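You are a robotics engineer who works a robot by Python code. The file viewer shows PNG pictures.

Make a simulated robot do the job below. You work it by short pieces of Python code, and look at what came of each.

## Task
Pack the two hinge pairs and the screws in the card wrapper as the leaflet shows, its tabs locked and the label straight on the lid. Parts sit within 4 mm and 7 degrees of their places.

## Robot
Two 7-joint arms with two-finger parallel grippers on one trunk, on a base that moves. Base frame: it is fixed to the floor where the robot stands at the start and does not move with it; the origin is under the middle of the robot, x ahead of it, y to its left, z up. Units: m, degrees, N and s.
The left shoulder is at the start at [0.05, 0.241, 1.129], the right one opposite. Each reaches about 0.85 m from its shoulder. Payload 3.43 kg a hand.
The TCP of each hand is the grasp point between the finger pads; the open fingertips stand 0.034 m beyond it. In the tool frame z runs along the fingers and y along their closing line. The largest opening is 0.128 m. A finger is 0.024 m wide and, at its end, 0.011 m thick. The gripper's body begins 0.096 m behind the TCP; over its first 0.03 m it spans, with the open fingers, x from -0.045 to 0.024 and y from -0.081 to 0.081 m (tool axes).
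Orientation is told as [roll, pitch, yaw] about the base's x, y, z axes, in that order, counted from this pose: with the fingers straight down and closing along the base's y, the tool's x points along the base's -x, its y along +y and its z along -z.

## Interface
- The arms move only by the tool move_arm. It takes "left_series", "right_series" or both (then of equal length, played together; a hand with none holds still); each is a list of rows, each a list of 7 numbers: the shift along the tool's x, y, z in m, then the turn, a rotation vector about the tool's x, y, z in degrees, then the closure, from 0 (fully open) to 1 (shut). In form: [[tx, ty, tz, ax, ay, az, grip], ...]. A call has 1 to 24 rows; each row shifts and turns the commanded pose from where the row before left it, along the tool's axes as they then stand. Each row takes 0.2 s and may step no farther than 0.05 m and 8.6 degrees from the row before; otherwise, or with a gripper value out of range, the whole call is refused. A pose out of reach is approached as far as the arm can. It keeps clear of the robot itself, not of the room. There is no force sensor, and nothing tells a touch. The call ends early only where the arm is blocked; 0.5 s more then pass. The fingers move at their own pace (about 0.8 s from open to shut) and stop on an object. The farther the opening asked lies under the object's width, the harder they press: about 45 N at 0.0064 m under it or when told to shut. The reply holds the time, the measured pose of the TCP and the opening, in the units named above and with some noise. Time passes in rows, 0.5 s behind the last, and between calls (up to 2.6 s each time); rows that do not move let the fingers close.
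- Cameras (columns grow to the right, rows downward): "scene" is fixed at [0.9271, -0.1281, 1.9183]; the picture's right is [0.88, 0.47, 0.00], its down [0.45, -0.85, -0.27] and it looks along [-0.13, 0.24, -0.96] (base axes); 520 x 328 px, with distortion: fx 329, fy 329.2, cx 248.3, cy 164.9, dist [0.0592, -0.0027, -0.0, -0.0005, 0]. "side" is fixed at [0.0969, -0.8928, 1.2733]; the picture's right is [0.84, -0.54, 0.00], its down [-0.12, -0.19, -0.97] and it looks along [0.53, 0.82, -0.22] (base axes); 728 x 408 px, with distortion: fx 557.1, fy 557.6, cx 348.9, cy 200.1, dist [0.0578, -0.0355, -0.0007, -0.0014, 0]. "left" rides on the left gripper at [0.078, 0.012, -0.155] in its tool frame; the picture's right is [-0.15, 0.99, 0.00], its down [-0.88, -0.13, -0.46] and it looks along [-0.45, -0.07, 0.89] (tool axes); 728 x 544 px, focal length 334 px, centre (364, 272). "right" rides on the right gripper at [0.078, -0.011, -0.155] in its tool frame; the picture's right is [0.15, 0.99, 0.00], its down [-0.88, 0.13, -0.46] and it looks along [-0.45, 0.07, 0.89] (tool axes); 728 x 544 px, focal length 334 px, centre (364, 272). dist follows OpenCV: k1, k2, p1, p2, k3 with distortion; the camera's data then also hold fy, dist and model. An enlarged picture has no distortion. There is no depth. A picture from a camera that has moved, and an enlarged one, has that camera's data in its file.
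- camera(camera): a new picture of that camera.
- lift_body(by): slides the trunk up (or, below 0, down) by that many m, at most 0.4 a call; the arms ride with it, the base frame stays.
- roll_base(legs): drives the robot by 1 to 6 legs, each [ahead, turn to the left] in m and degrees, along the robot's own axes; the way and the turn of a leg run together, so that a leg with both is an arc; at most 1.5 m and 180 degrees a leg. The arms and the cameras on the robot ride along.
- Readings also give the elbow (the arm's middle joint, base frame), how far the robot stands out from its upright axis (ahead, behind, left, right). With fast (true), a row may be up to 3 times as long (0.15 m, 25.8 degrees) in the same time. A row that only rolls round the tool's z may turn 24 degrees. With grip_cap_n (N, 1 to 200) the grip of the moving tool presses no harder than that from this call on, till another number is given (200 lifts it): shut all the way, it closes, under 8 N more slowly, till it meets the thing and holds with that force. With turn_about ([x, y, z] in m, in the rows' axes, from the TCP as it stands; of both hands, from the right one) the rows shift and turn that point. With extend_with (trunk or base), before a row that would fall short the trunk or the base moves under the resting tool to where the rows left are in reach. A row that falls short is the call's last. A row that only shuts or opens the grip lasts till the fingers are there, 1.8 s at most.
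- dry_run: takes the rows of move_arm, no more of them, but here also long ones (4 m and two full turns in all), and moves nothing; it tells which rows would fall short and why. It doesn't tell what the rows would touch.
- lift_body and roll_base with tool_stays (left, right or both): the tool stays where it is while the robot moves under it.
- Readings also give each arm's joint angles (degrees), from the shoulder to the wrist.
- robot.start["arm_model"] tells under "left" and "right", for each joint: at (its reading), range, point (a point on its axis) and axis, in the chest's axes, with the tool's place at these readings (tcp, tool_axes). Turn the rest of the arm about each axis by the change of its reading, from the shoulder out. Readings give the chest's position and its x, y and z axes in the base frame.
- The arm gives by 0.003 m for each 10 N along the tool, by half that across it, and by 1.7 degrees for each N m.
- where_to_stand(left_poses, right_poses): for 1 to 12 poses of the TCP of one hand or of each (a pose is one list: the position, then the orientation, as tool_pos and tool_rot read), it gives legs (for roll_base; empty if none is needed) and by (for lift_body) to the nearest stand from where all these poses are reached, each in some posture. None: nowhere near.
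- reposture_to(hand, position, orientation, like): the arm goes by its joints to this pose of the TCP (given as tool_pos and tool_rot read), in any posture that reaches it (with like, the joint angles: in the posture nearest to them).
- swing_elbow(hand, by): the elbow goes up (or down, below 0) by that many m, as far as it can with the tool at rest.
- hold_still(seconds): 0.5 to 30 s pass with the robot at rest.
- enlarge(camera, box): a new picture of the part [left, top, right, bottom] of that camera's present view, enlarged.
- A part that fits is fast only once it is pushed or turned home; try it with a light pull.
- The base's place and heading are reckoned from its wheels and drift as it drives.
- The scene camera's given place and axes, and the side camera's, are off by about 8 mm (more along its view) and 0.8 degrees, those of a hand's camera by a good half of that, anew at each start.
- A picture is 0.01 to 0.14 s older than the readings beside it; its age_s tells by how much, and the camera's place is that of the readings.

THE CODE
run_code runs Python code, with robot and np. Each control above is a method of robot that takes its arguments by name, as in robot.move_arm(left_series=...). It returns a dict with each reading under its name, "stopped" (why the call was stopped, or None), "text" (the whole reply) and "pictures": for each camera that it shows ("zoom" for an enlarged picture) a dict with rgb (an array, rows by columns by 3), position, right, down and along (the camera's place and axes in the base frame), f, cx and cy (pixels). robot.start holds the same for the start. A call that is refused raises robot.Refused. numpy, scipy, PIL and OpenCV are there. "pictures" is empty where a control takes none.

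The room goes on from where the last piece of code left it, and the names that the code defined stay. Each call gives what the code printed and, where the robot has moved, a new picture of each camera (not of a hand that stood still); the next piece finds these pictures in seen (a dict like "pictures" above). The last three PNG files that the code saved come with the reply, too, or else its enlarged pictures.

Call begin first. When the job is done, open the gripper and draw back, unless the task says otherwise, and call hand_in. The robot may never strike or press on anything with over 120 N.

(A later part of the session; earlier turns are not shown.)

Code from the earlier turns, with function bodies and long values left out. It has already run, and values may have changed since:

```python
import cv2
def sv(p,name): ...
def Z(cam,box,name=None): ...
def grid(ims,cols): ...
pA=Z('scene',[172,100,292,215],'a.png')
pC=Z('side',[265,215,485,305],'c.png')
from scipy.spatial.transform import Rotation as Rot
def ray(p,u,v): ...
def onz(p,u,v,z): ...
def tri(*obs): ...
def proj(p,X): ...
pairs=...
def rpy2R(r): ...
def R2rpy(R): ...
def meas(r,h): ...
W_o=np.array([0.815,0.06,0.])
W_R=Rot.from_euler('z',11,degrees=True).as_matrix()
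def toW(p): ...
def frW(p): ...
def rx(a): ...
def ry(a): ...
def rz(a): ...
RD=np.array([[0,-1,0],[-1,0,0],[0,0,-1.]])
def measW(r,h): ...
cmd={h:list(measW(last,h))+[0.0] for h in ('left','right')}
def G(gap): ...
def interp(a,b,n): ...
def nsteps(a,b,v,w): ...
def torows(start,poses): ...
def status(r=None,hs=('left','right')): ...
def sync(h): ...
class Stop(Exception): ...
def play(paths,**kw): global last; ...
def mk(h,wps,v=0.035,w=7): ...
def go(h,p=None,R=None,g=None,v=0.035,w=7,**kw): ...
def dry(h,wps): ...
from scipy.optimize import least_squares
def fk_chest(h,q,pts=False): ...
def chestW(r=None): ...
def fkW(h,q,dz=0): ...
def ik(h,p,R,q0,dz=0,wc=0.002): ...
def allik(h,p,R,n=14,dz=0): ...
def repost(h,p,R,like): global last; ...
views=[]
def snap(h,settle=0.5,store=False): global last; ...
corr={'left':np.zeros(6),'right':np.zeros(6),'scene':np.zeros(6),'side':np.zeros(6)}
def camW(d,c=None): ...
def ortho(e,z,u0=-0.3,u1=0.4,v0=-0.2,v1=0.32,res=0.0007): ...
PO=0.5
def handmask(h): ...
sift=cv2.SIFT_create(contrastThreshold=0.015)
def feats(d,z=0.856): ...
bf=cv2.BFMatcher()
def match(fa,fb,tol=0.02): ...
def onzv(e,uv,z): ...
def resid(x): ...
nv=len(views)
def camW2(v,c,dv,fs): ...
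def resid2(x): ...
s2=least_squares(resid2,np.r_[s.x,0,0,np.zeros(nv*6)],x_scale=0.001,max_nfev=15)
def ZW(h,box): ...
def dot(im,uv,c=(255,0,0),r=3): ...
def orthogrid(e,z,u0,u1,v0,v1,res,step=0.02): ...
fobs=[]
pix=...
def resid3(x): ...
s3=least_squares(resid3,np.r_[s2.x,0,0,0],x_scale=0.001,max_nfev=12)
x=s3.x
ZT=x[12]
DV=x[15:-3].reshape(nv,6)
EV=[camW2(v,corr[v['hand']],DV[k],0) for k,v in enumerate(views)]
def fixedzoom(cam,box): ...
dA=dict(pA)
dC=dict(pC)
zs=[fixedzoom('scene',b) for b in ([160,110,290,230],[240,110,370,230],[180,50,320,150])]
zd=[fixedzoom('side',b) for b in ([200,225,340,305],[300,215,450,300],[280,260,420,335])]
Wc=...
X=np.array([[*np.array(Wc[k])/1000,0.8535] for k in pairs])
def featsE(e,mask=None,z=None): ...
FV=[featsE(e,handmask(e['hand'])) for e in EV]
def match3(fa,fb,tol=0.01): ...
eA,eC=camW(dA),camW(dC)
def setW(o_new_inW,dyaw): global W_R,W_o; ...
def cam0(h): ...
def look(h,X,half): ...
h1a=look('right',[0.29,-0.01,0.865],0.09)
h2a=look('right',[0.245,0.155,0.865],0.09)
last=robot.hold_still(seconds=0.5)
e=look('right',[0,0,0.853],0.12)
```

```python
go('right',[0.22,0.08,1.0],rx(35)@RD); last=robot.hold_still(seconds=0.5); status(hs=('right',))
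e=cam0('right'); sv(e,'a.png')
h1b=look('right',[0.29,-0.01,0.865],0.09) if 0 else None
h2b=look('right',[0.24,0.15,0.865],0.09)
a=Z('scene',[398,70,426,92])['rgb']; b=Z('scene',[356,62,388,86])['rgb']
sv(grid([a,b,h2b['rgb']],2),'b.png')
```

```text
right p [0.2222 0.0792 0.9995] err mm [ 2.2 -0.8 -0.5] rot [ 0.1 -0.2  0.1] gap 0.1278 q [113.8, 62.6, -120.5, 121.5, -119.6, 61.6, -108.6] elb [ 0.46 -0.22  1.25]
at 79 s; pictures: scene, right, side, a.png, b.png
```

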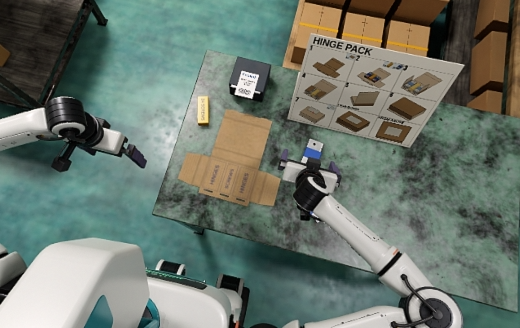

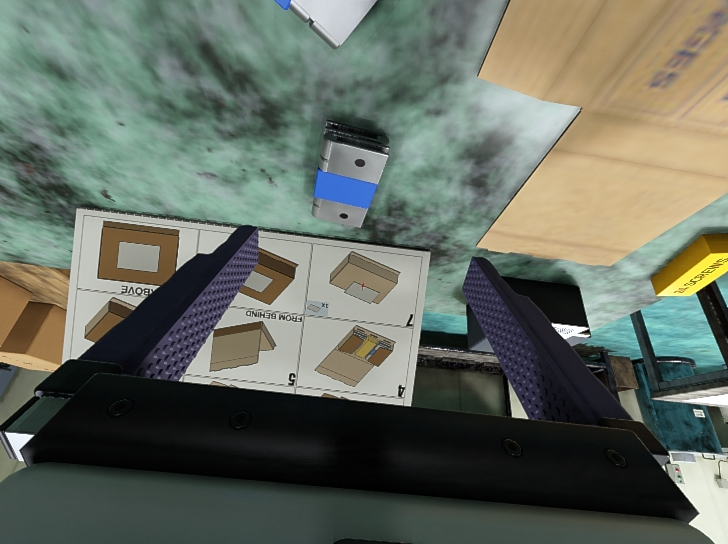

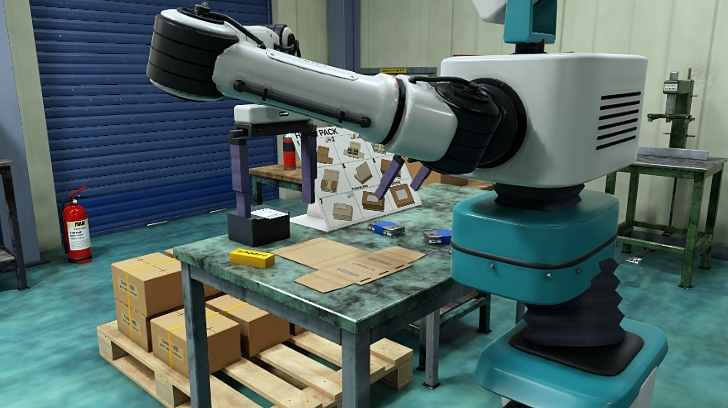

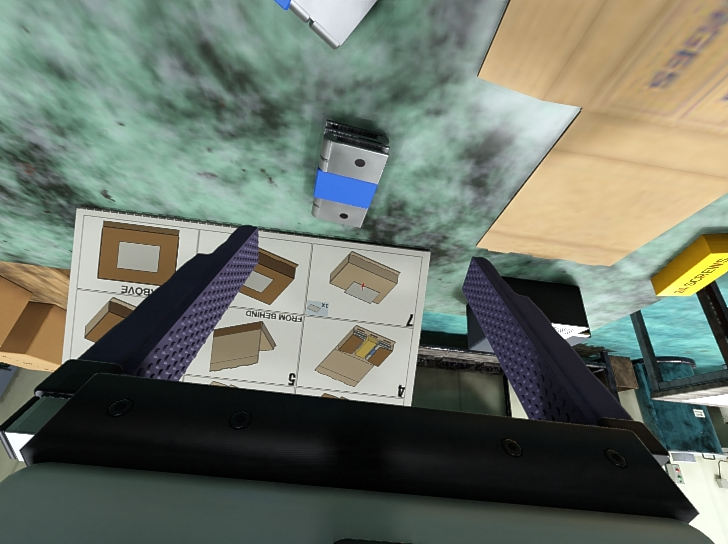

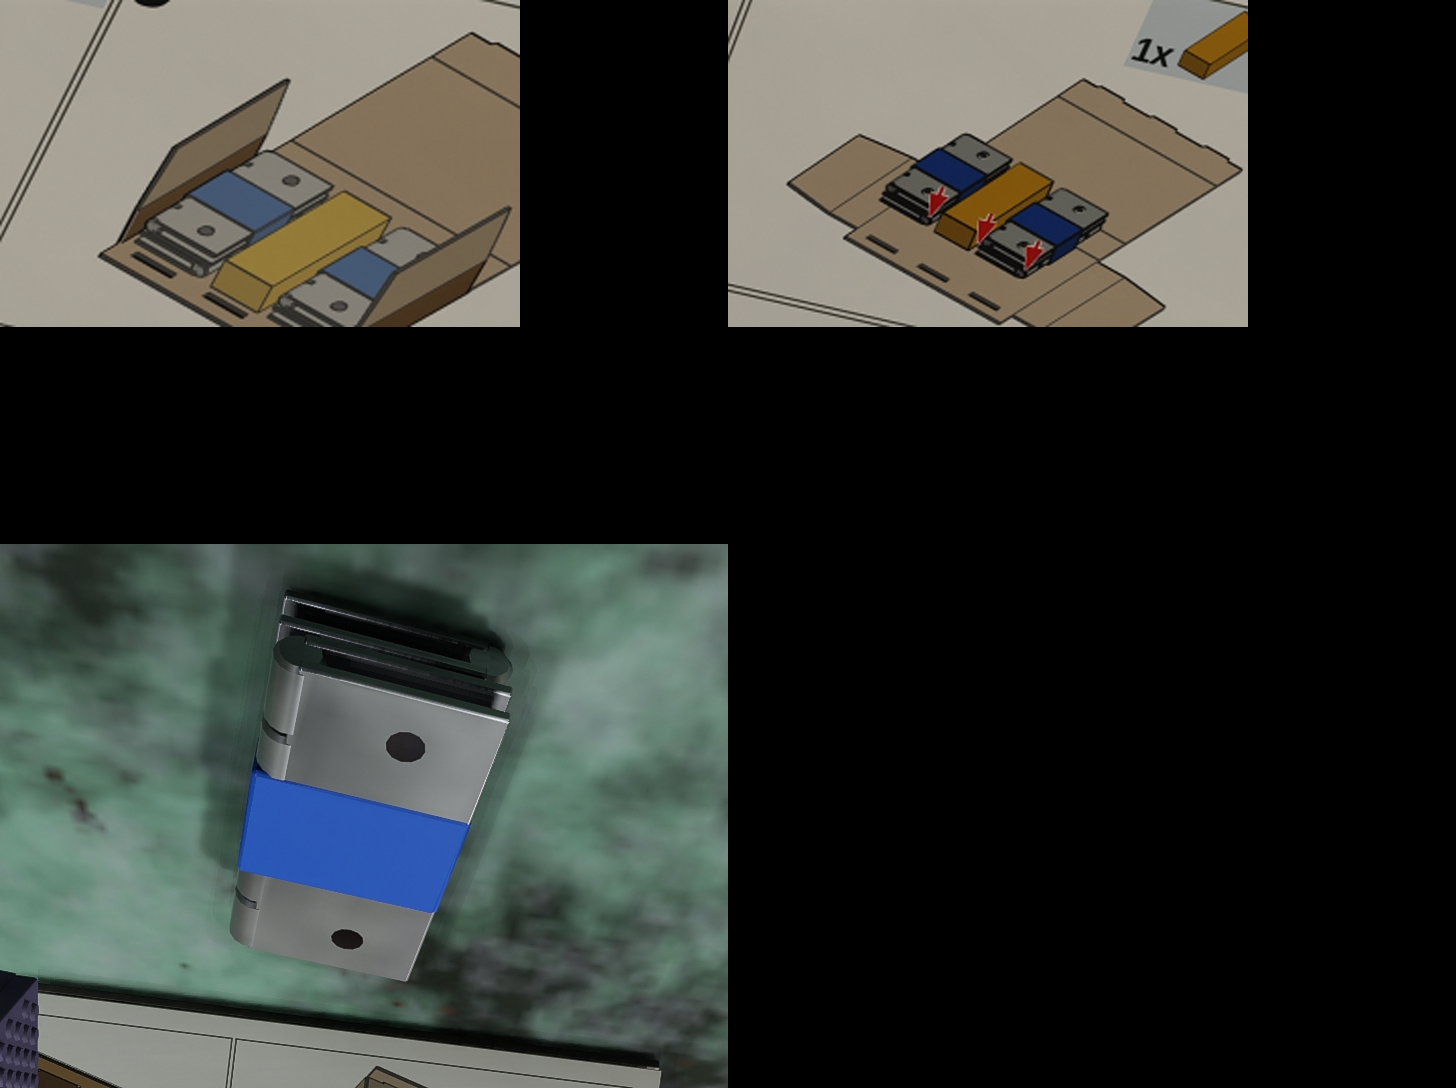

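```python
A=[(289,209),(493,260),(451,365),(251,319),(438,179),(353,404),(536,151),(414,458)]
B=[(256,228),(468,281),(433,368),(239,325),(405,203),(347,395),(509,177),(407,437)]
P2=[]
for a,b in zip(A,B):
    X,er=tri((h2a,a[0]+.5,a[1]+.5),(h2b,b[0]+.5,b[1]+.5)); print(X,er); P2.append(X)
P2=np.array(P2); zt=P2[:4,2].mean(); print('top',zt,'centre',P2[:4].mean(0),'dir',np.degrees(np.arctan2(*(P2[5]-P2[4])[1::-1])), np.linalg.norm(P2[0]-P2[1]),np.linalg.norm(P2[6]-P2[7]))
P1=np.array([onz(h1a,u+.5,v+.5,zt) for u,v in [(414,158),(513,255),(372,393),(268,301),(296,161),(512,359),(310,59),(607,340)]])
print(P1,P1[:4].mean(0),np.degrees(np.arctan2(*(P1[5]-P1[4])[1::-1])),np.degrees(np.arctan2(*(P1[7]-P1[6])[1::-1])))
```

```text
[0.2658 0.1356 0.87  ] [0.0002, 0.0002]
[0.2147 0.1413 0.8711] [0.0002, 0.0002]
[0.2188 0.1748 0.8718] [0.0001, 0.0001]
[0.2701 0.1695 0.8712] [0.0002, 0.0002]
[0.2322 0.1204 0.8705] [0.0002, 0.0002]
[0.2406 0.1923 0.8711] [0.0002, 0.0002]
[0.2108 0.109  0.87  ] [0.0003, 0.0003]
[0.2223 0.2068 0.872 ] [0.0002, 0.0002]
top 0.871035606444966 centre [0.2423 0.1553 0.871 ] dir 83.33179490337372 0.051417502626993544 0.0984824598326192
[[ 0.2824 -0.0414  0.871 ]
 [ 0.2548 -0.0219  0.871 ]
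 [ 0.2831  0.0201  0.871 ]
 [ 0.3121  0.      0.871 ]
 [ 0.3098 -0.036   0.871 ]
 [ 0.2499  0.0049  0.871 ]
 [ 0.3097 -0.0602  0.871 ]
 [ 0.2275 -0.0041  0.871 ]] [ 0.2831 -0.0108  0.871 ] 145.66214218793004 145.69092890236783
at 79 s; pictures: none, as the robot has not moved
```

```python
def fine(h,p,R=None,tol=0.0004,n=3,axes=(1,1,1),gain=0.9):
    global last
    p=np.array(p,float)
    for i in range(n):
        q,Q=measW(last,h); e=(p-q)*np.array(axes)
        er=np.zeros(3) if R is None else Rot.from_matrix(R@Q.T).as_rotvec()
        if np.abs(e).max()<tol and np.degrees(np.abs(er).max())<0.3: break
        play({h:[(cmd[h][0]+gain*e,Rot.from_rotvec(er*gain).as_matrix()@cmd[h][1],cmd[h][2])]*2})
    q,Q=measW(last,h); print(h,'fine at',q,'off mm',np.round((q-p)*1000,1),'' if R is None else np.round(np.degrees(Rot.from_matrix(Q@R.T).as_rotvec()),1))
wps=[([0.25,0.0,1.0],RD),([0.26,-0.01,1.0],rz(-100)@RD),([0.283,-0.011,0.98],rz(-214.3)@RD),([0.283,-0.011,0.95],None)]
print(dry('right',wps))
play({'right':mk('right',wps,w=8)}); last=robot.hold_still(seconds=0.5); status(hs=('right',))
h1c=look('right',[0.283,-0.011,0.871],0.09); sv(h1c,'a.png')
sv(orthogrid(h1c,0.871,0.21,0.36,-0.08,0.06,0.0002,0.01),'b.png')
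```

```text
every row is in reach
right p [ 0.2851 -0.0117  0.9494] err mm [ 2.1 -0.7 -0.6] rot [ 0.2 -0.2  0.1] gap 0.1278 q [113.9, 65.9, -123.7, 109.7, -84.9, 75.9, 78.1] elb [ 0.47 -0.24  1.26]
at 87 s; pictures: scene, right, side, a.png, b.png
```

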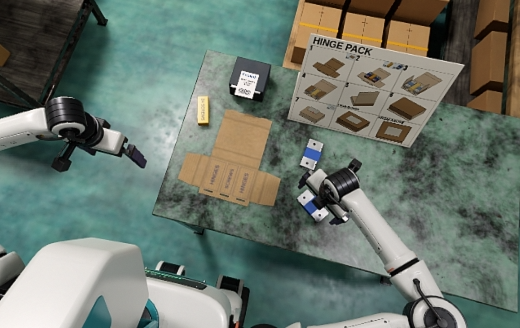

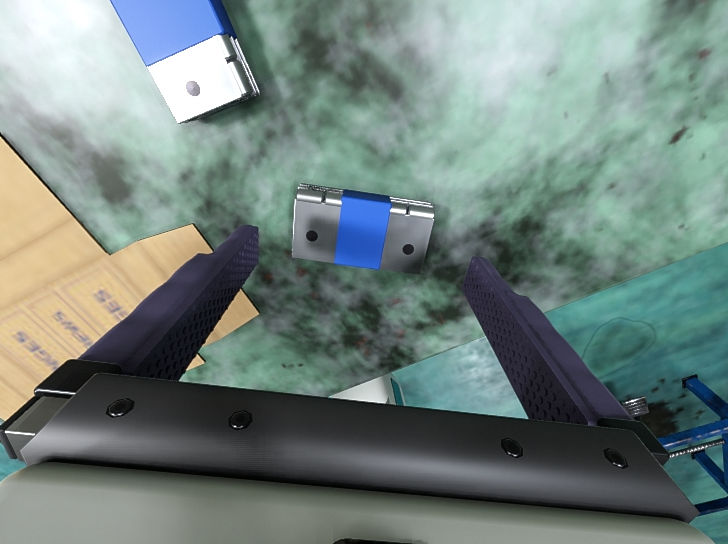

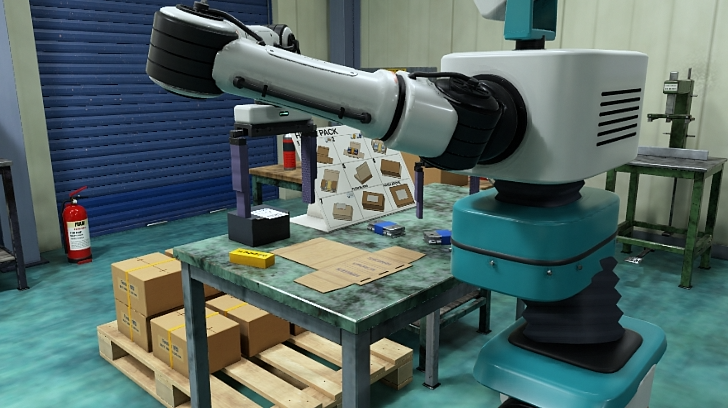

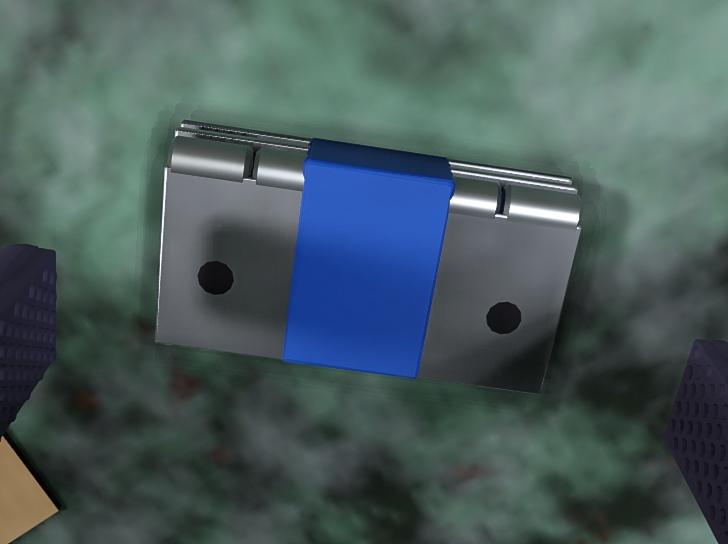

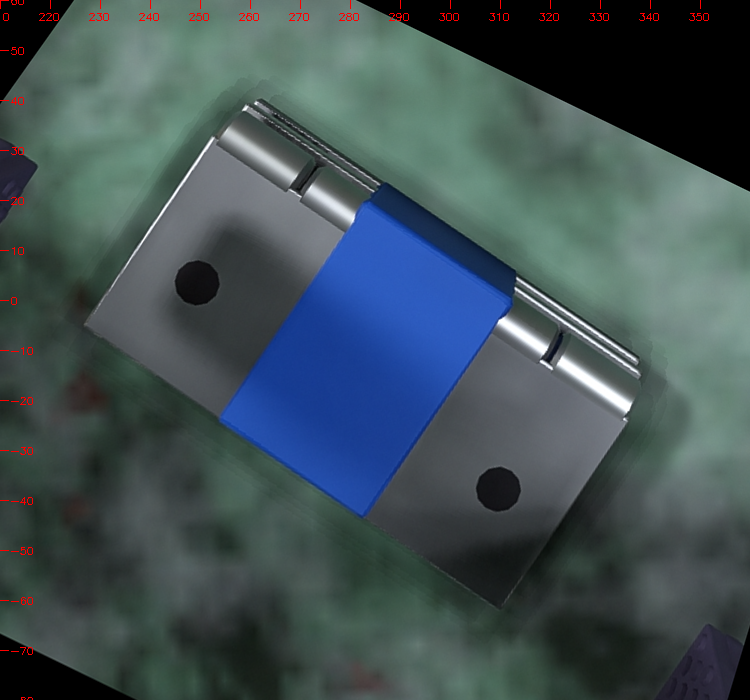

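```python
print(tri((h1a,296.5,161.5),(h1c,504.5,318.5)),tri((h1a,512.5,359.5),(h1c,215.5,278.5)))
Rp=rz(-214.4)@RD
go('right',[0.2833,-0.0115,0.915],Rp,v=0.02); fine('right',[0.2833,-0.0115,0.915],Rp)
go('right',cmd['right'][0]-[0,0,0.027],v=0.012); fine('right',[0.2833,-0.0115,0.888],Rp)
go('right',g=1.0,grip_cap_n=30); last=robot.hold_still(seconds=0.5); status(hs=('right',)); gp=measW(last,'right')
go('right',cmd['right'][0]+[0,0,0.05],v=0.015); status(hs=('right',))
e=look('right',cmd['right'][0]-[0,0,0.015],0.08); sv(e,'a.png')
```

```text
(array([ 0.3098, -0.0368,  0.8736]), [0.0001, 0.0001]) (array([0.2501, 0.004 , 0.8734]), [0.0001, 0.0001])
right fine at [ 0.2823 -0.0116  0.915 ] off mm [-1.  -0.1  0. ] [-0.4  0.1  0.2]
right fine at [ 0.2843 -0.0097  0.8868] off mm [ 1.   1.8 -1.2] [0.  0.4 0.2]
right p [ 0.2842 -0.0097  0.8868] err mm [ 2.6  1.5 -0.5] rot [0.1 0.1 0.3] gap 0.0998 q [102.6, 64.7, -121.9, 107.0, -90.5, 68.7, 78.6] elb [ 0.47 -0.22  1.23]
right p [ 0.2831 -0.0118  0.9386] err mm [ 1.5 -0.5  1.3] rot [0.  0.1 0.3] gap 0.0998 q [107.8, 66.7, -118.3, 109.1, -86.9, 76.3, 78.1] elb [ 0.47 -0.23  1.24]
at 96 s; pictures: scene, right, side, a.png
```

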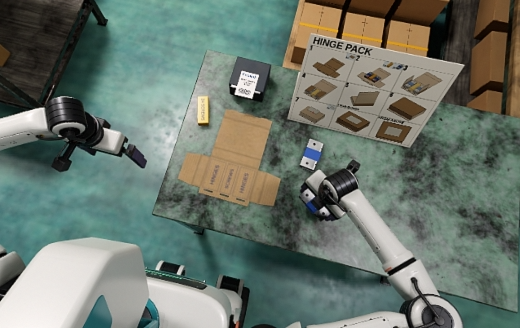

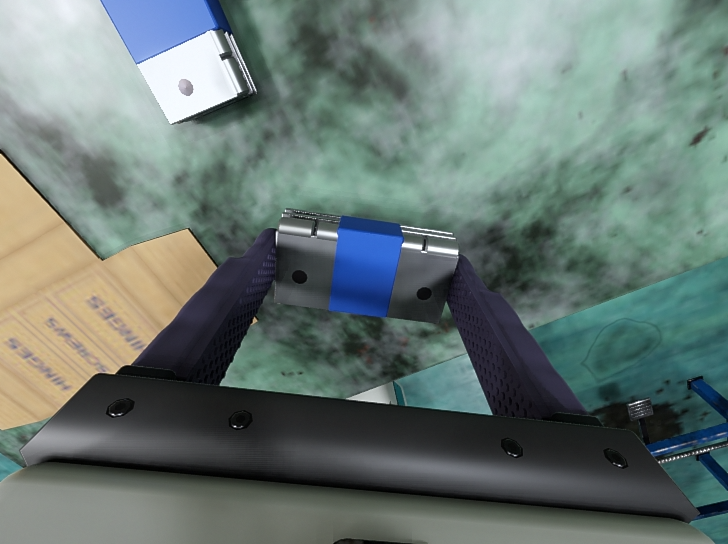

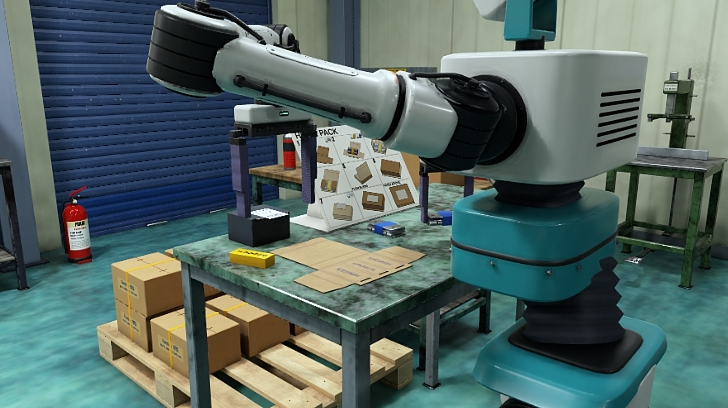

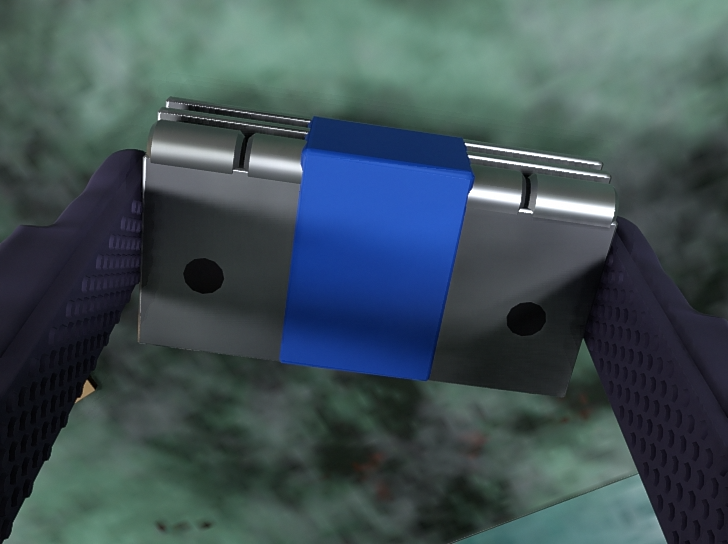

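```python
def intool(e,h,uvs,zt,r=None):
    p,R=measW(r or last,h); out=[]
    for u,v in uvs:
        o,d=ray(e,u+.5,v+.5); o=R.T@(o-p); d=R.T@d; out.append(o+d*(zt-o[2])/d[2])
    return np.array(out)
T=intool(e,'right',[(204,275),(526,319),(279,362),(429,380),(305,152),(472,175)],0.0133); print(T*1000,T[2:].mean(0)*1000)
Rq=rz(-90)@RD
play({'right':mk('right',[([0.15,-0.01,0.95],rz(-150)@RD),([-0.0507,0,0.94],Rq),([-0.0507,0,0.905],Rq)],v=0.025,w=7)})
for i in range(3):
    status(hs=('right',)); last=robot.hold_still(seconds=0.5)
for d in ([0.001,0,0],[0.001,0,0],[-0.001,0,0],[-0.001,0,0],[0,0,0]):
    go('right',cmd['right'][0]+d); status(hs=('right',))
```

```text
[[ -4.7107 -35.8981  13.3   ]
 [ -5.3789  35.6252  13.3   ]
 [-24.6868 -17.6307  13.3   ]
 [-24.5692  17.123   13.3   ]
 [ 26.3673 -17.3014  13.3   ]
 [ 26.3809  17.077   13.3   ]] [ 0.873 -0.183 13.3  ]
right p [-0.0496 -0.0012  0.9035] err mm [ 1.1 -1.2 -1.5] rot [-0.2 -0.2 -0. ] gap 0.0998 q [94.8, 11.3, -108.4, 87.7, -84.2, 73.0, -11.7] elb [ 0.23 -0.08  1.23]
right p [-0.0496 -0.001   0.9036] err mm [ 1.1 -1.  -1.4] rot [-0.2 -0.2 -0.1] gap 0.0998 q [94.8, 11.3, -108.4, 87.7, -84.2, 73.0, -11.7] elb [ 0.23 -0.08  1.23]
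right p [-0.0496 -0.001   0.9035] err mm [ 1.1 -1.  -1.5] rot [-0.2 -0.2 -0.1] gap 0.0998 q [94.8, 11.3, -108.4, 87.7, -84.2, 73.0, -11.7] elb [ 0.23 -0.08  1.23]
right p [-0.0485  0.0005  0.904 ] err mm [ 1.2  0.5 -1. ] rot [-0.2 -0.2 -0.1] gap 0.0998 q [94.8, 11.5, -108.4, 87.7, -84.2, 73.0, -11.8] elb [ 0.23 -0.08  1.23]
right p [-0.0466 -0.0016  0.905 ] err mm [ 2.1 -1.6  0. ] rot [-0.2 -0.2 -0.1] gap 0.0998 q [94.9, 11.7, -108.5, 88.1, -84.2, 72.9, -11.7] elb [ 0.23 -0.08  1.23]
right p [-0.0473 -0.0002  0.905 ] err mm [ 2.4 -0.2  0. ] rot [-0.2 -0.2 -0.1] gap 0.0998 q [94.9, 11.6, -108.4, 87.9, -84.2, 73.0, -11.7] elb [ 0.23 -0.08  1.23]
right p [-0.0486  0.0003  0.9053] err mm [2.1 0.3 0.3] rot [-0.2 -0.2 -0.1] gap 0.0998 q [94.9, 11.4, -108.4, 87.8, -84.1, 73.0, -11.7] elb [ 0.23 -0.08  1.23]
right p [-0.0486  0.0003  0.9053] err mm [2.1 0.3 0.3] rot [-0.2 -0.2 -0.1] gap 0.0998 q [94.9, 11.4, -108.4, 87.8, -84.1, 73.0, -11.7] elb [ 0.23 -0.08  1.23]
at 104 s; pictures: scene, right, side
```

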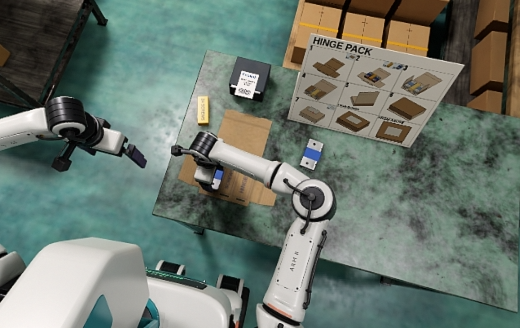

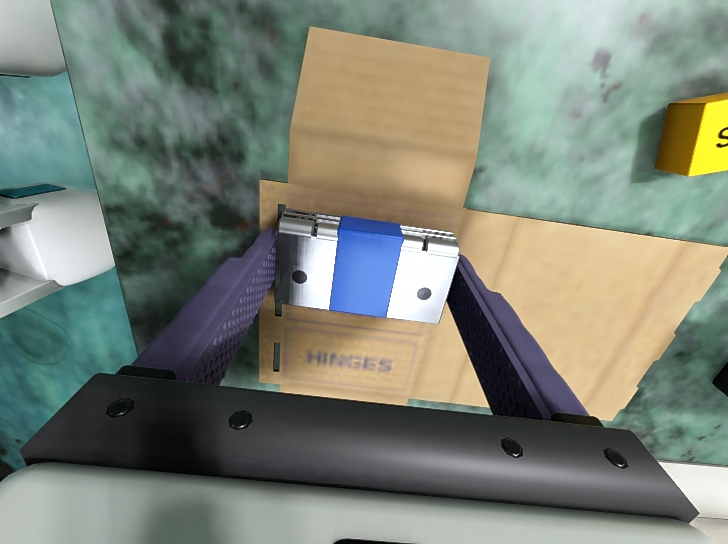

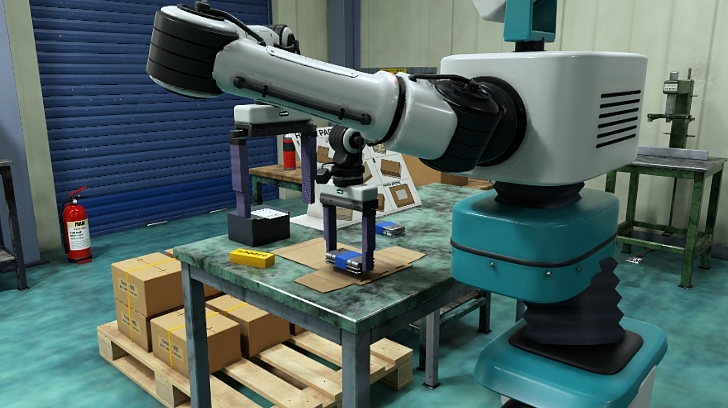

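```python
cmd['right'][0]=cmd['right'][0]+[0.0015,0.0,-0.0003]
go('right',[-0.0498,0,0.905],v=0.01)
go('right',[-0.0498,0,0.8902],v=0.005); status(hs=('right',))
go('right',g=G(0.112)); last=robot.hold_still(seconds=0.5); status(hs=('right',))
go('right',[-0.0498,0,0.96],v=0.02); go('right',[-0.02,0,0.98],g=0)
e=look('right',[0,0,0.86],0.12)
sv(grid([orthogrid(e,0.8735,-0.11,0.03,-0.08,0.08,0.0002,0.01),orthogrid(e,0.8535,-0.11,0.03,-0.08,0.08,0.0002,0.01)],2),'a.png')
```

```text
right p [-0.0495 -0.0015  0.8902] err mm [ 0.3 -1.5  0. ] rot [-0.3 -0.2 -0.1] gap 0.0998 q [93.4, 11.0, -109.2, 87.2, -85.3, 71.8, -11.6] elb [ 0.23 -0.08  1.22]
right p [-0.0495 -0.0016  0.8901] err mm [ 0.3 -1.6 -0.1] rot [-0.4 -0.1  0.4] gap 0.1115 q [93.3, 11.0, -109.2, 87.1, -85.3, 71.9, -12.2] elb [ 0.23 -0.08  1.22]
at 109 s; pictures: scene, right, side, a.png
```

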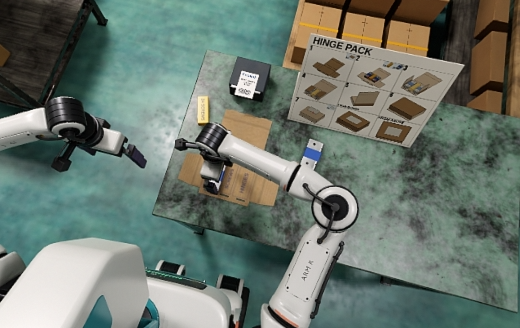

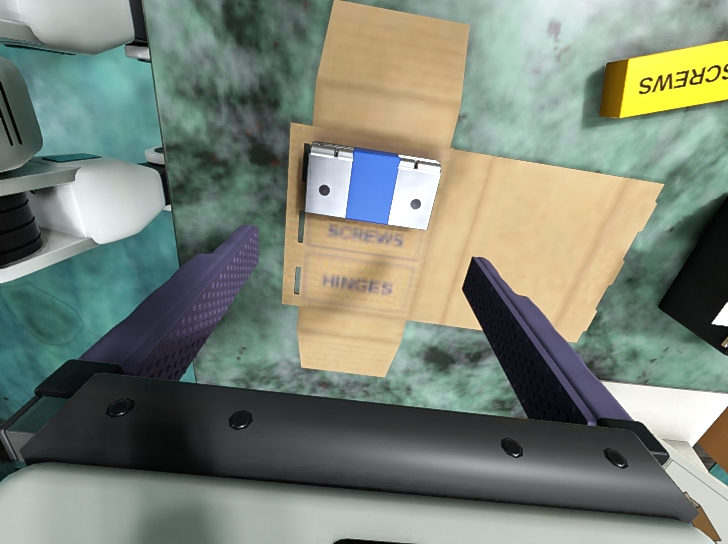

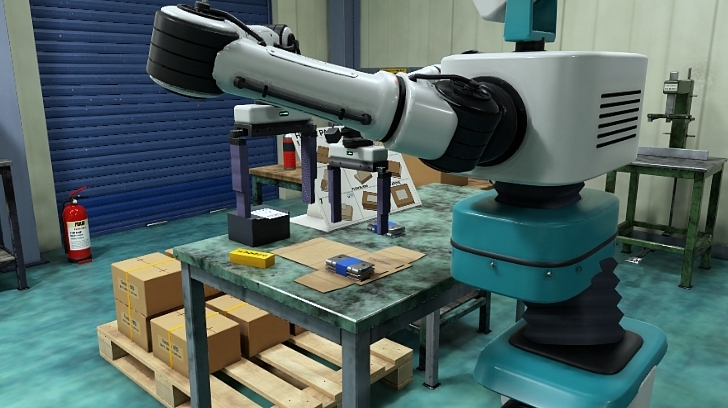

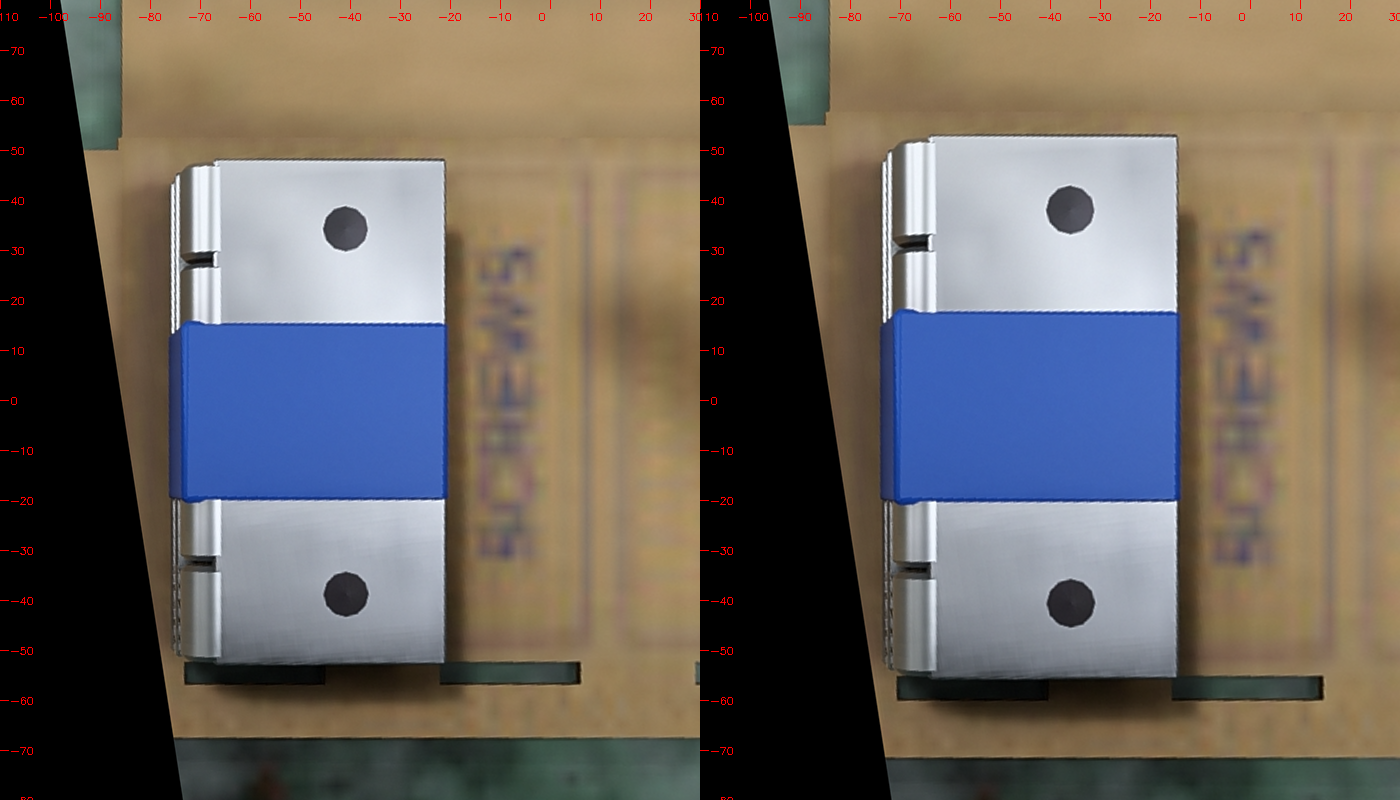

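```python
MAP=[((f[0]-[0.0047,0.0115,0])@rz(-1.38),f[1],f[2]) for f in FV]
def applyd(e,dv,pivot):
    e=dict(e); Rr=cv2.Rodrigues(np.array(dv[3:6],float))[0]
    e['position']=pivot+Rr@(e['position']-pivot)+dv[:3]
    for k in('right','down','along'): e[k]=Rr@e[k]
    return e
REG={}
def reg(h,verbose=True,e=None):
    e=e or cam0(h); p,R=measW(last,h)
    m=np.full((544,728),255,np.uint8); m[365:]=0
    hsv=cv2.cvtColor(e['rgb'],cv2.COLOR_RGB2HSV); m[cv2.dilate(((hsv[...,0]>100)&(hsv[...,0]<150)&(hsv[...,1]>50)).astype(np.uint8),np.ones((3,3)))>0]=0
    f=featsE(e,m); uv=[];X=[]
    for fv in MAP:
        mm=match3(f,fv,0.008)
        if mm: uv.append(mm[0]);X.append(mm[1])
    if not uv: print('no match'); REG[h]=(np.zeros(6),p); return p,R
    uv=np.concatenate(uv);X=np.concatenate(X)
    s_=least_squares(lambda d:np.r_[(proj(applyd(e,d,p),X)-uv).ravel(),d[:3]*1000,np.degrees(d[3:])*10],np.zeros(6),x_scale=0.001,loss='soft_l1',f_scale=0.7)
    d=s_.x; REG[h]=(d,p); pt=p+d[:3]; Rt=cv2.Rodrigues(d[3:].copy())[0]@R
    if verbose: print(h,'reg n',len(X),'rms',round(float(np.sqrt(np.mean(s_.fun[:-6]**2))),2),'true-read',np.round(d[:3]*1000,1),np.round(np.degrees(d[3:]),2),'true',pt,'true-cmd',np.round((pt-cmd[h][0])*1000,1),np.round(np.degrees(Rot.from_matrix(Rt@cmd[h][1].T).as_rotvec()),2))
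    return pt,Rt
def lookr(h,X,half): return applyd(look(h,X,half),*REG[h])
reg('right')
e=lookr('right',[0,0,0.86],0.12)
sv(grid([orthogrid(e,0.8765,-0.11,0.03,-0.08,0.08,0.0002,0.01),orthogrid(e,0.8535,-0.11,0.03,-0.08,0.08,0.0002,0.01)],2),'a.png')
import os; print(sorted(os.listdir('.'))[-20:])
```

```text
right reg n 2081 rms 0.24 true-read [-0.3  0.5 -0.1] [ 0.04 -0.11 -0.04] true [-0.0213 -0.0018  0.9828] true-cmd [-1.3 -1.8  2.8] [-0.36 -0.21  0.34]
['.link', '.mark', '.new', '.shown', 'a.png', 'b.png', 'c.png', 'now.json', 'pics', 'printed.txt']
at 109 s; pictures: a.png
```

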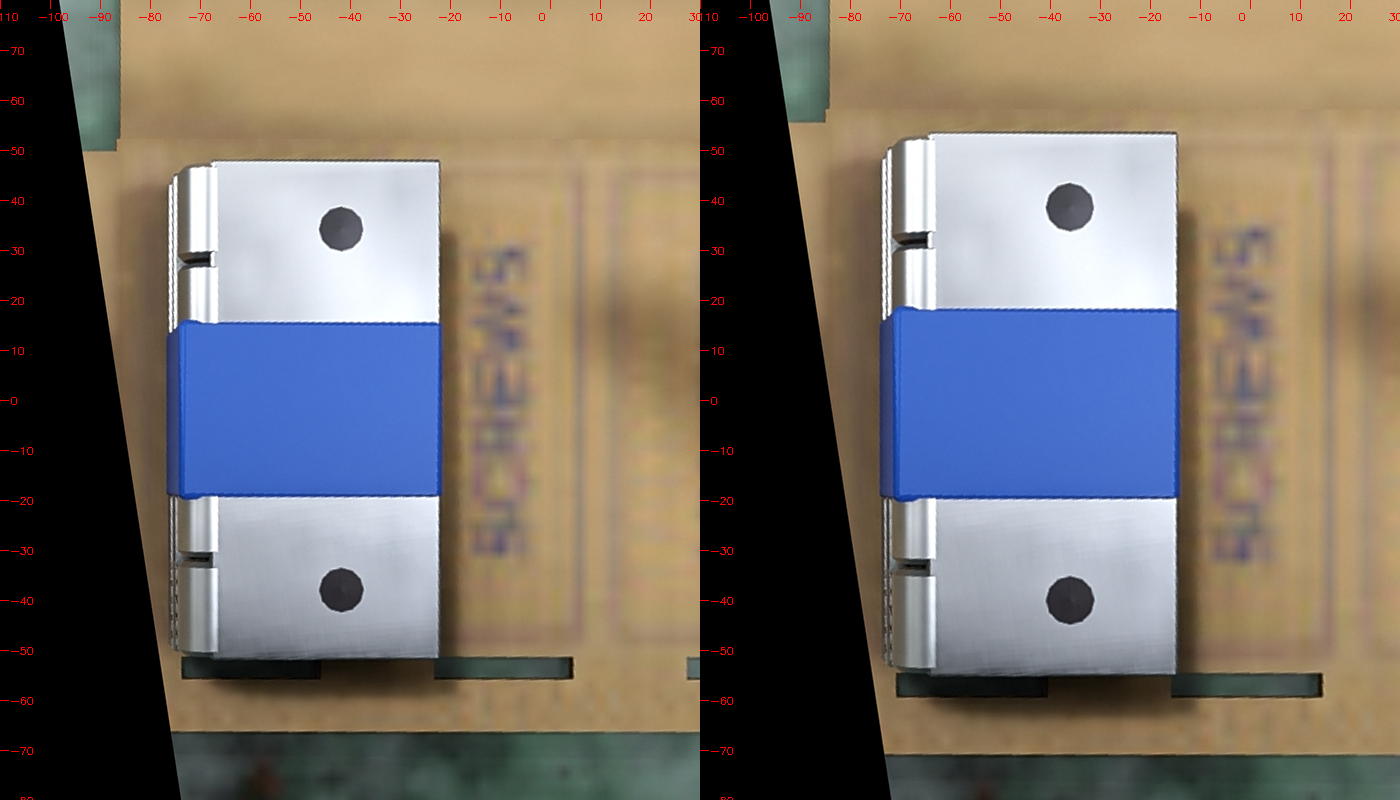

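```python
import time; t0=time.time()
for d in ([0.001,0,0],[0.001,0,0],[0,0.002,0],[0,0,-0.002],[-0.002,0,0],[0,0,0],[0,-0.002,0],[0,0,-0.01],[0,0,-0.01],[0.02,0,0],[-0.02,0,0]):
    go('right',cmd['right'][0]+d); print(d,end=' '); reg('right'); print('     chest',toW(last['chest position']),last['right_joint angles'])
print(time.time()-t0)
```

```text
[0.001, 0, 0] right reg n 1978 rms 0.24 true-read [ 0.1 -0.3  1.1] [ 0.04 -0.09 -0.01] true [-0.0193 -0.0027  0.9833] true-cmd [-0.3 -2.7  3.3] [-0.36 -0.19  0.37]
     chest [-0.0332 -0.4519  1.2084] [102.0, 18.2, -103.3, 93.6, -78.8, 80.2, -13.8]
[0.001, 0, 0] right reg n 2040 rms 0.24 true-read [-1.   1.5 -0.1] [ 0.11 -0.    0.14] true [-0.0188  0.0012  0.9808] true-cmd [-0.8  1.2  0.8] [-0.28 -0.2   0.52]
     chest [-0.0332 -0.4519  1.2084] [101.9, 18.3, -103.4, 93.7, -78.9, 80.1, -13.9]
[0, 0.002, 0] right reg n 2066 rms 0.23 true-read [ 0.6 -0.7  0.1] [-0.02 -0.04  0.02] true [-0.0168  0.0006  0.9799] true-cmd [ 1.2 -1.4 -0.1] [-0.42 -0.14  0.4 ]
     chest [-0.0333 -0.4518  1.2084] [101.8, 18.3, -103.4, 93.2, -78.9, 80.2, -14.3]
[0, 0, -0.002] right reg n 1978 rms 0.25 true-read [ 1.  -0.4  1.2] [ 0.09 -0.07  0.04] true [-0.0166 -0.0001  0.9796] true-cmd [ 1.4 -2.1  1.6] [-0.31 -0.17  0.42]
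     chest [-0.0343 -0.4515  1.2089] [102.4, 18.1, -104.5, 93.3, -78.4, 79.1, -14.4]
[-0.002, 0, 0] right reg n 1963 rms 0.24 true-read [-0.5 -0.9 -0.1] [ 0.05 -0.05  0.07] true [-0.0208 -0.0003  0.9783] true-cmd [-0.8 -2.3  0.3] [-0.35 -0.15  0.45]
     chest [-0.0343 -0.4515  1.2089] [102.4, 17.8, -104.5, 93.2, -78.4, 79.2, -14.2]
[0, 0, 0] right reg n 2111 rms 0.24 true-read [-0.5 -0.9 -0.2] [ 0.04 -0.06  0.06] true [-0.0208 -0.0002  0.9781] true-cmd [-0.8 -2.2  0.1] [-0.36 -0.16  0.44]
     chest [-0.0343 -0.4515  1.2089] [102.3, 17.8, -104.5, 93.2, -78.4, 79.2, -14.2]
[0, -0.002, 0] right reg n 1938 rms 0.24 true-read [ 1.1 -0.2  0.2] [-0.02 -0.07  0.02] true [-0.0171 -0.0019  0.979 ] true-cmd [ 2.9 -1.9  1. ] [-0.42 -0.17  0.4 ]
     chest [-0.0343 -0.4515  1.2089] [102.4, 17.9, -104.5, 93.4, -78.4, 79.1, -14.0]
[0, 0, -0.01] right reg n 1844 rms 0.25 true-read [ 0.5 -0.3 -0.3] [-0.02 -0.1  -0.02] true [-0.0173 -0.0019  0.9669] true-cmd [ 2.7 -1.9 -1.1] [-0.42 -0.3   0.36]
     chest [-0.0342 -0.4514  1.2089] [101.4, 17.9, -105.1, 93.7, -79.4, 78.2, -13.7]
[0, 0, -0.01] right reg n 1612 rms 0.27 true-read [0.3 0.8 0.9] [0.04 0.04 0.02] true [-0.0198  0.0004  0.9588] true-cmd [0.2 0.4 0.8] [-0.35 -0.16  0.4 ]
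     chest [-0.0342 -0.4514  1.2089] [100.4, 17.6, -105.7, 93.5, -80.4, 77.3, -13.5]
[0.02, 0, 0] right reg n 1624 rms 0.24 true-read [-0.1 -0.6  0.4] [ 0.08  0.1  -0.07] true [ 0.0007 -0.0014  0.9565] true-cmd [ 0.7 -1.4 -1.5] [-0.22  0.1   0.31]
     chest [-0.0344 -0.4515  1.2089] [100.6, 21.3, -106.1, 96.3, -81.1, 77.0, -14.4]
[-0.02, 0, 0] right reg n 1440 rms 0.28 true-read [ 0.6 -0.1  0.9] [-0.02 -0.09 -0.  ] true [-0.0179 -0.0025  0.9576] true-cmd [ 2.1 -2.5 -0.4] [-0.42 -0.29  0.37]
     chest [-0.0342 -0.4515  1.2089] [100.1, 17.7, -105.5, 93.5, -80.6, 77.5, -13.5]
37.851722240448
at 115 s; pictures: scene, right, side
```

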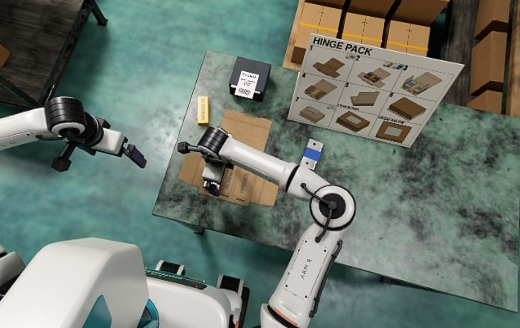

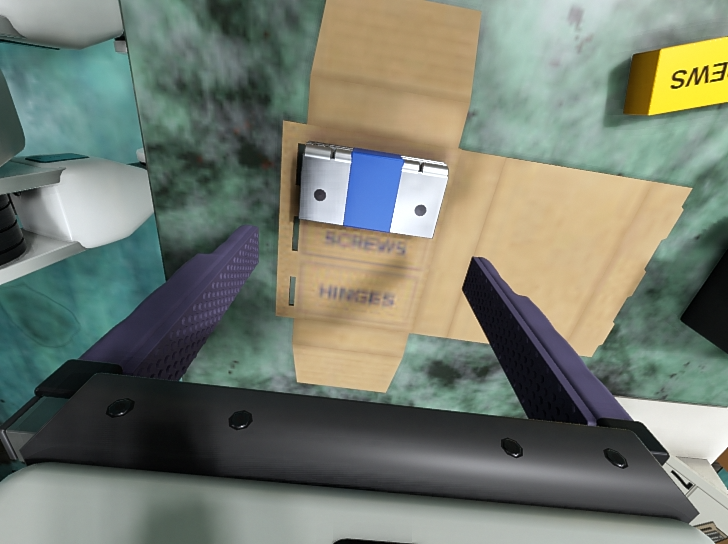

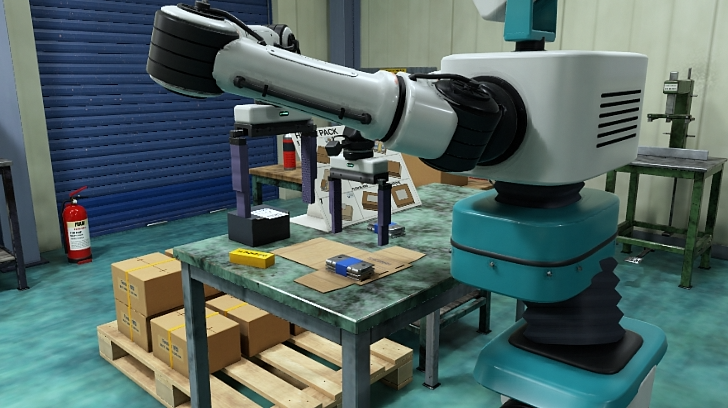

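```python
cmd['right'][0]=cmd['right'][0]+[0.0005,-0.0012,0.0003]
cmd['right'][1]=Rot.from_rotvec(np.radians([-0.3,-0.15,0.35])).as_matrix()@cmd['right'][1]
ZC=0.8535
def settle(h,target,tol=(0.0008,0.0008,0.0013),n=12,usereg=True):
    target=np.array(target,float); tol=np.array(tol); errs=[]
    for i in range(n):
        p,R=measW(last,h)
        if usereg and np.all(np.abs(p-target)<tol+0.0008): p,R=reg(h,False)
        e=target-p
        if np.all(np.abs(e)<tol): print(h,'settled',i,p,np.round(-e*1000,1)); return p,R
        errs.append(p-cmd[h][0]); b=np.sum(errs,0)/(len(errs)+2)
        nx=target-b
        if np.linalg.norm(nx-cmd[h][0])<0.0003: nx=nx+np.random.choice([-1,1],3)*0.0002
        go(h,nx)
    p,R=reg(h,False) if usereg else measW(last,h); print(h,'not settled',p,np.round((p-target)*1000,1)); return p,R
WOFF=np.array([-0.0003,0.0007,0.0])  # wrapper pose in W: du,dv,yaw(deg)
def wr(P):
    P=np.atleast_2d(np.array(P,float)); return P@rz(WOFF[2]).T+[WOFF[0],WOFF[1],0]
def cardfit(e,segs=None,show=True):
    """fit wrapper pose from straight top edges"""
    segs=segs or [((-80,-71.7),(80,-71.7),(0,-1)),((-83.5,95),(-83.5,190),(-1,0)),((83.5,95),(83.5,190),(1,0)),((-112,-55),(-88,-55),(0,-1)),((88,-55),(112,-55),(0,-1)),((-112,54.5),(-88,54.5),(0,1)),((88,54.5),(112,54.5),(0,1))]
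    im=e['rgb'].astype(np.float32); c=(im[...,0]-im[...,2]); rows=[];b=[]
    ts=np.arange(-5,5.01,0.1)
    for a,bb,nn in segs:
        a,bb,nn=map(lambda q:np.array(q,float),(a,bb,nn)); got=[]
        for s in np.linspace(0,1,12):
            q=a+(bb-a)*s; P=np.c_[(q+ts[:,None]*nn)/1000,np.full(len(ts),ZC)]
            uv=proj(e,wr(P)).astype(np.float32)-PO
            if uv.min()<1 or uv[:,0].max()>im.shape[1]-2 or uv[:,1].max()>im.shape[0]-2: continue
            pr=cv2.remap(c,uv[:,:1].copy(),uv[:,1:].copy(),cv2.INTER_LINEAR).ravel()
            hi=np.median(pr[:15]); lo=np.median(pr[-15:])
            if hi<40 or lo>20 or lo<-35: continue
            k=np.argmax(pr<(hi*0.6+lo*0.4)); got.append(ts[k]); rows.append([nn[0],nn[1],(-q[1]*nn[0]+q[0]*nn[1])*np.pi/180]); b.append(ts[k])
        if show: print('   seg',a,len(got),np.round(np.median(got),1) if got else None)
    A=np.array(rows);b=np.array(b)
    s_=least_squares(lambda d:np.r_[A@d-b,d*0.2],np.zeros(3),loss='soft_l1',f_scale=0.3)
    return WOFF+s_.x*[0.001,0.001,1]
reg('right'); print(cardfit(applyd(cam0('right'),*REG['right'])))
go('right',[-0.048,-0.0017,0.92],rz(-90)@RD,g=G(0.115),v=0.02)
go('right',[-0.048,-0.0017,0.8915],v=0.01); settle('right',[-0.048,-0.0017,0.8915],(0.0015,0.001,0.0015))
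go('right',g=1.0); last=robot.hold_still(seconds=0.5); pg,Rg=reg('right')
go('right',[-0.0507,0,pg[2]+0.004],v=0.005); reg('right')
print(cardfit(applyd(cam0('right'),*REG['right'])))
e=look('right',cmd['right'][0]-[0,0,0.015],0.08); sv(e,'a.png')
```

```text
right reg n 1556 rms 0.26 true-read [ 0.6 -0.   0.9] [-0.02 -0.09 -0.  ] true [-0.0179 -0.0025  0.9576] true-cmd [ 1.6 -1.3 -0.7] [-0.11 -0.14  0.03]
   seg [-80.  -71.7] 12 -0.2
   seg [-83.5  95. ] 12 0.3
   seg [83.5 95. ] 5 -0.2
   seg [-112.  -55.] 12 -0.5
   seg [ 88. -55.] 12 -0.5
   seg [-112.    54.5] 12 0.4
   seg [88.  54.5] 12 -0.0
[-0.0007  0.001  -0.0475]
right settled 0 [-0.0489 -0.001   0.8925] [-0.9  0.7  1. ]
right reg n 1005 rms 0.34 true-read [-0.1  0.   1.1] [-0.06 -0.08  0.01] true [-0.0487 -0.0013  0.8923] true-cmd [-0.7  0.4  0.8] [-0.06 -0.18 -0.11]
right reg n 1108 rms 0.32 true-read [-0.5  0.1  0.2] [-0.1  -0.11  0.01] true [-0.0509 -0.0009  0.8959] true-cmd [-0.2 -0.9 -0.3] [-0.1  -0.21 -0.11]
   seg [-80.  -71.7] 5 -0.2
   seg [-83.5  95. ] 12 0.6
   seg [83.5 95. ] 4 -3.3
   seg [-112.  -55.] 12 -0.5
   seg [ 88. -55.] 0 None
   seg [-112.    54.5] 12 0.4
   seg [88.  54.5] 0 None
[-0.0013  0.0009 -0.1065]
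at 120 s; pictures: scene, right, side, a.png
```

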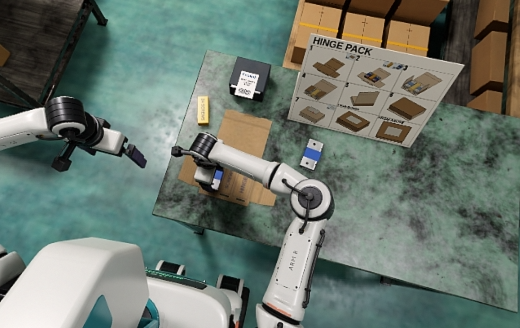

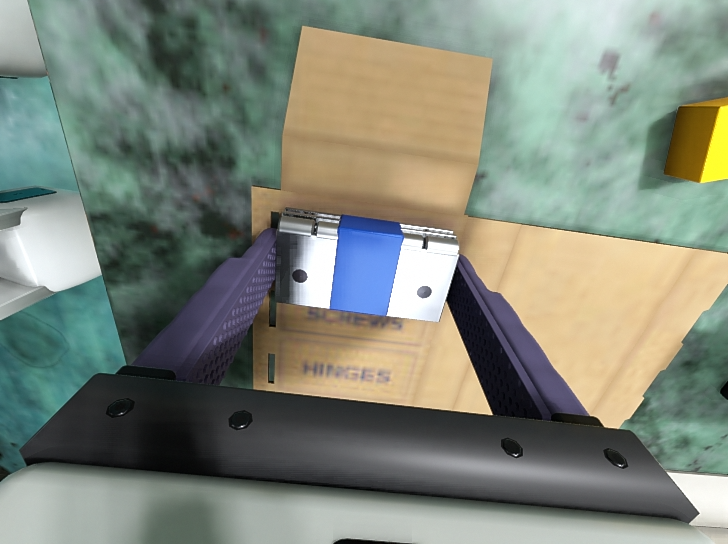

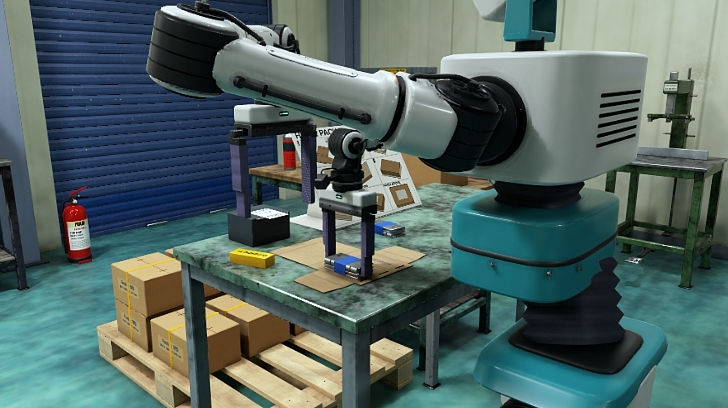

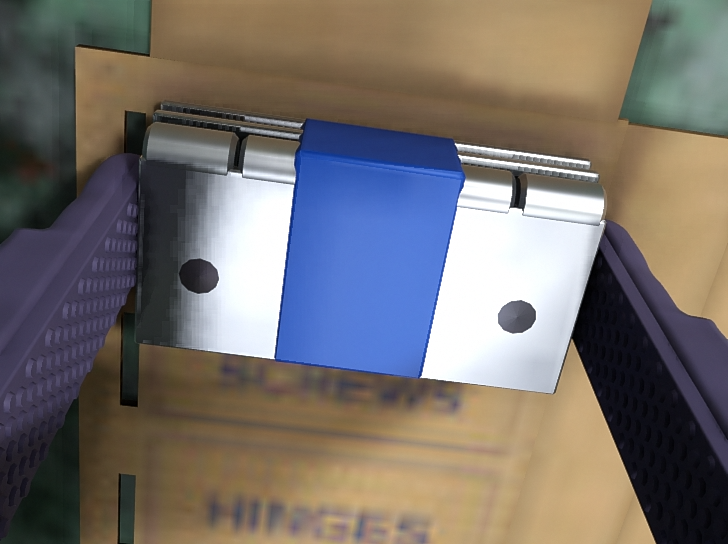

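```python
WOFF=np.array([-0.0007,0.0009,-0.05])
T=intool(e,'right',[(199,276),(517,316),(275,359),(422,376),(297,153),(463,175)],0.0158); off=T[2:].mean(0); print(T*1000,off*1000)
tgt=wr([-0.0507,0,0])[0]-(rz(-90)@RD@off)*[1,1,0]; tgt[2]=pg[2]+0.002; print(tgt)
go('right',tgt); settle('right',tgt,(0.0007,0.0007,0.0013),n=20)
go('right',g=G(0.112)); last=robot.hold_still(seconds=0.5)
go('right',[-0.0507,0,0.96],v=0.02); go('right',[0.0,0,0.98],g=0)
reg('right'); print(cardfit(applyd(cam0('right'),*REG['right'])))
e=lookr('right',[0,0,0.86],0.12)
sv(orthogrid(e,0.8765,-0.11,0.03,-0.08,0.08,0.0002,0.01),'a.png')
```

```text
[[ -6.8316 -34.9192  15.8   ]
 [ -6.7807  37.3462  15.8   ]
 [-26.2258 -16.0708  15.8   ]
 [-26.0098  18.783   15.8   ]
 [ 24.8583 -16.4691  15.8   ]
 [ 25.0053  18.5115  15.8   ]] [-0.593   1.1887 15.8   ]
[-0.052  -0.0002  0.8943]
right settled 5 [-0.0516  0.0004  0.8932] [ 0.4  0.7 -1. ]
right reg n 2418 rms 0.23 true-read [ 1.4 -0.1  0.5] [-0.   -0.06  0.11] true [0.0023 0.0016 0.9793] true-cmd [ 2.3  1.6 -0.7] [ 0.4   0.24 -0.11]
   seg [-80.  -71.7] 12 0.0
   seg [-83.5  95. ] 12 -0.1
   seg [83.5 95. ] 3 -0.0
   seg [-112.  -55.] 12 -0.2
   seg [ 88. -55.] 12 -0.4
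   seg [-112.    54.5] 12 0.0
   seg [88.  54.5] 12 -0.1
[-0.0006  0.001  -0.0446]
at 125 s; pictures: scene, right, side, a.png
```

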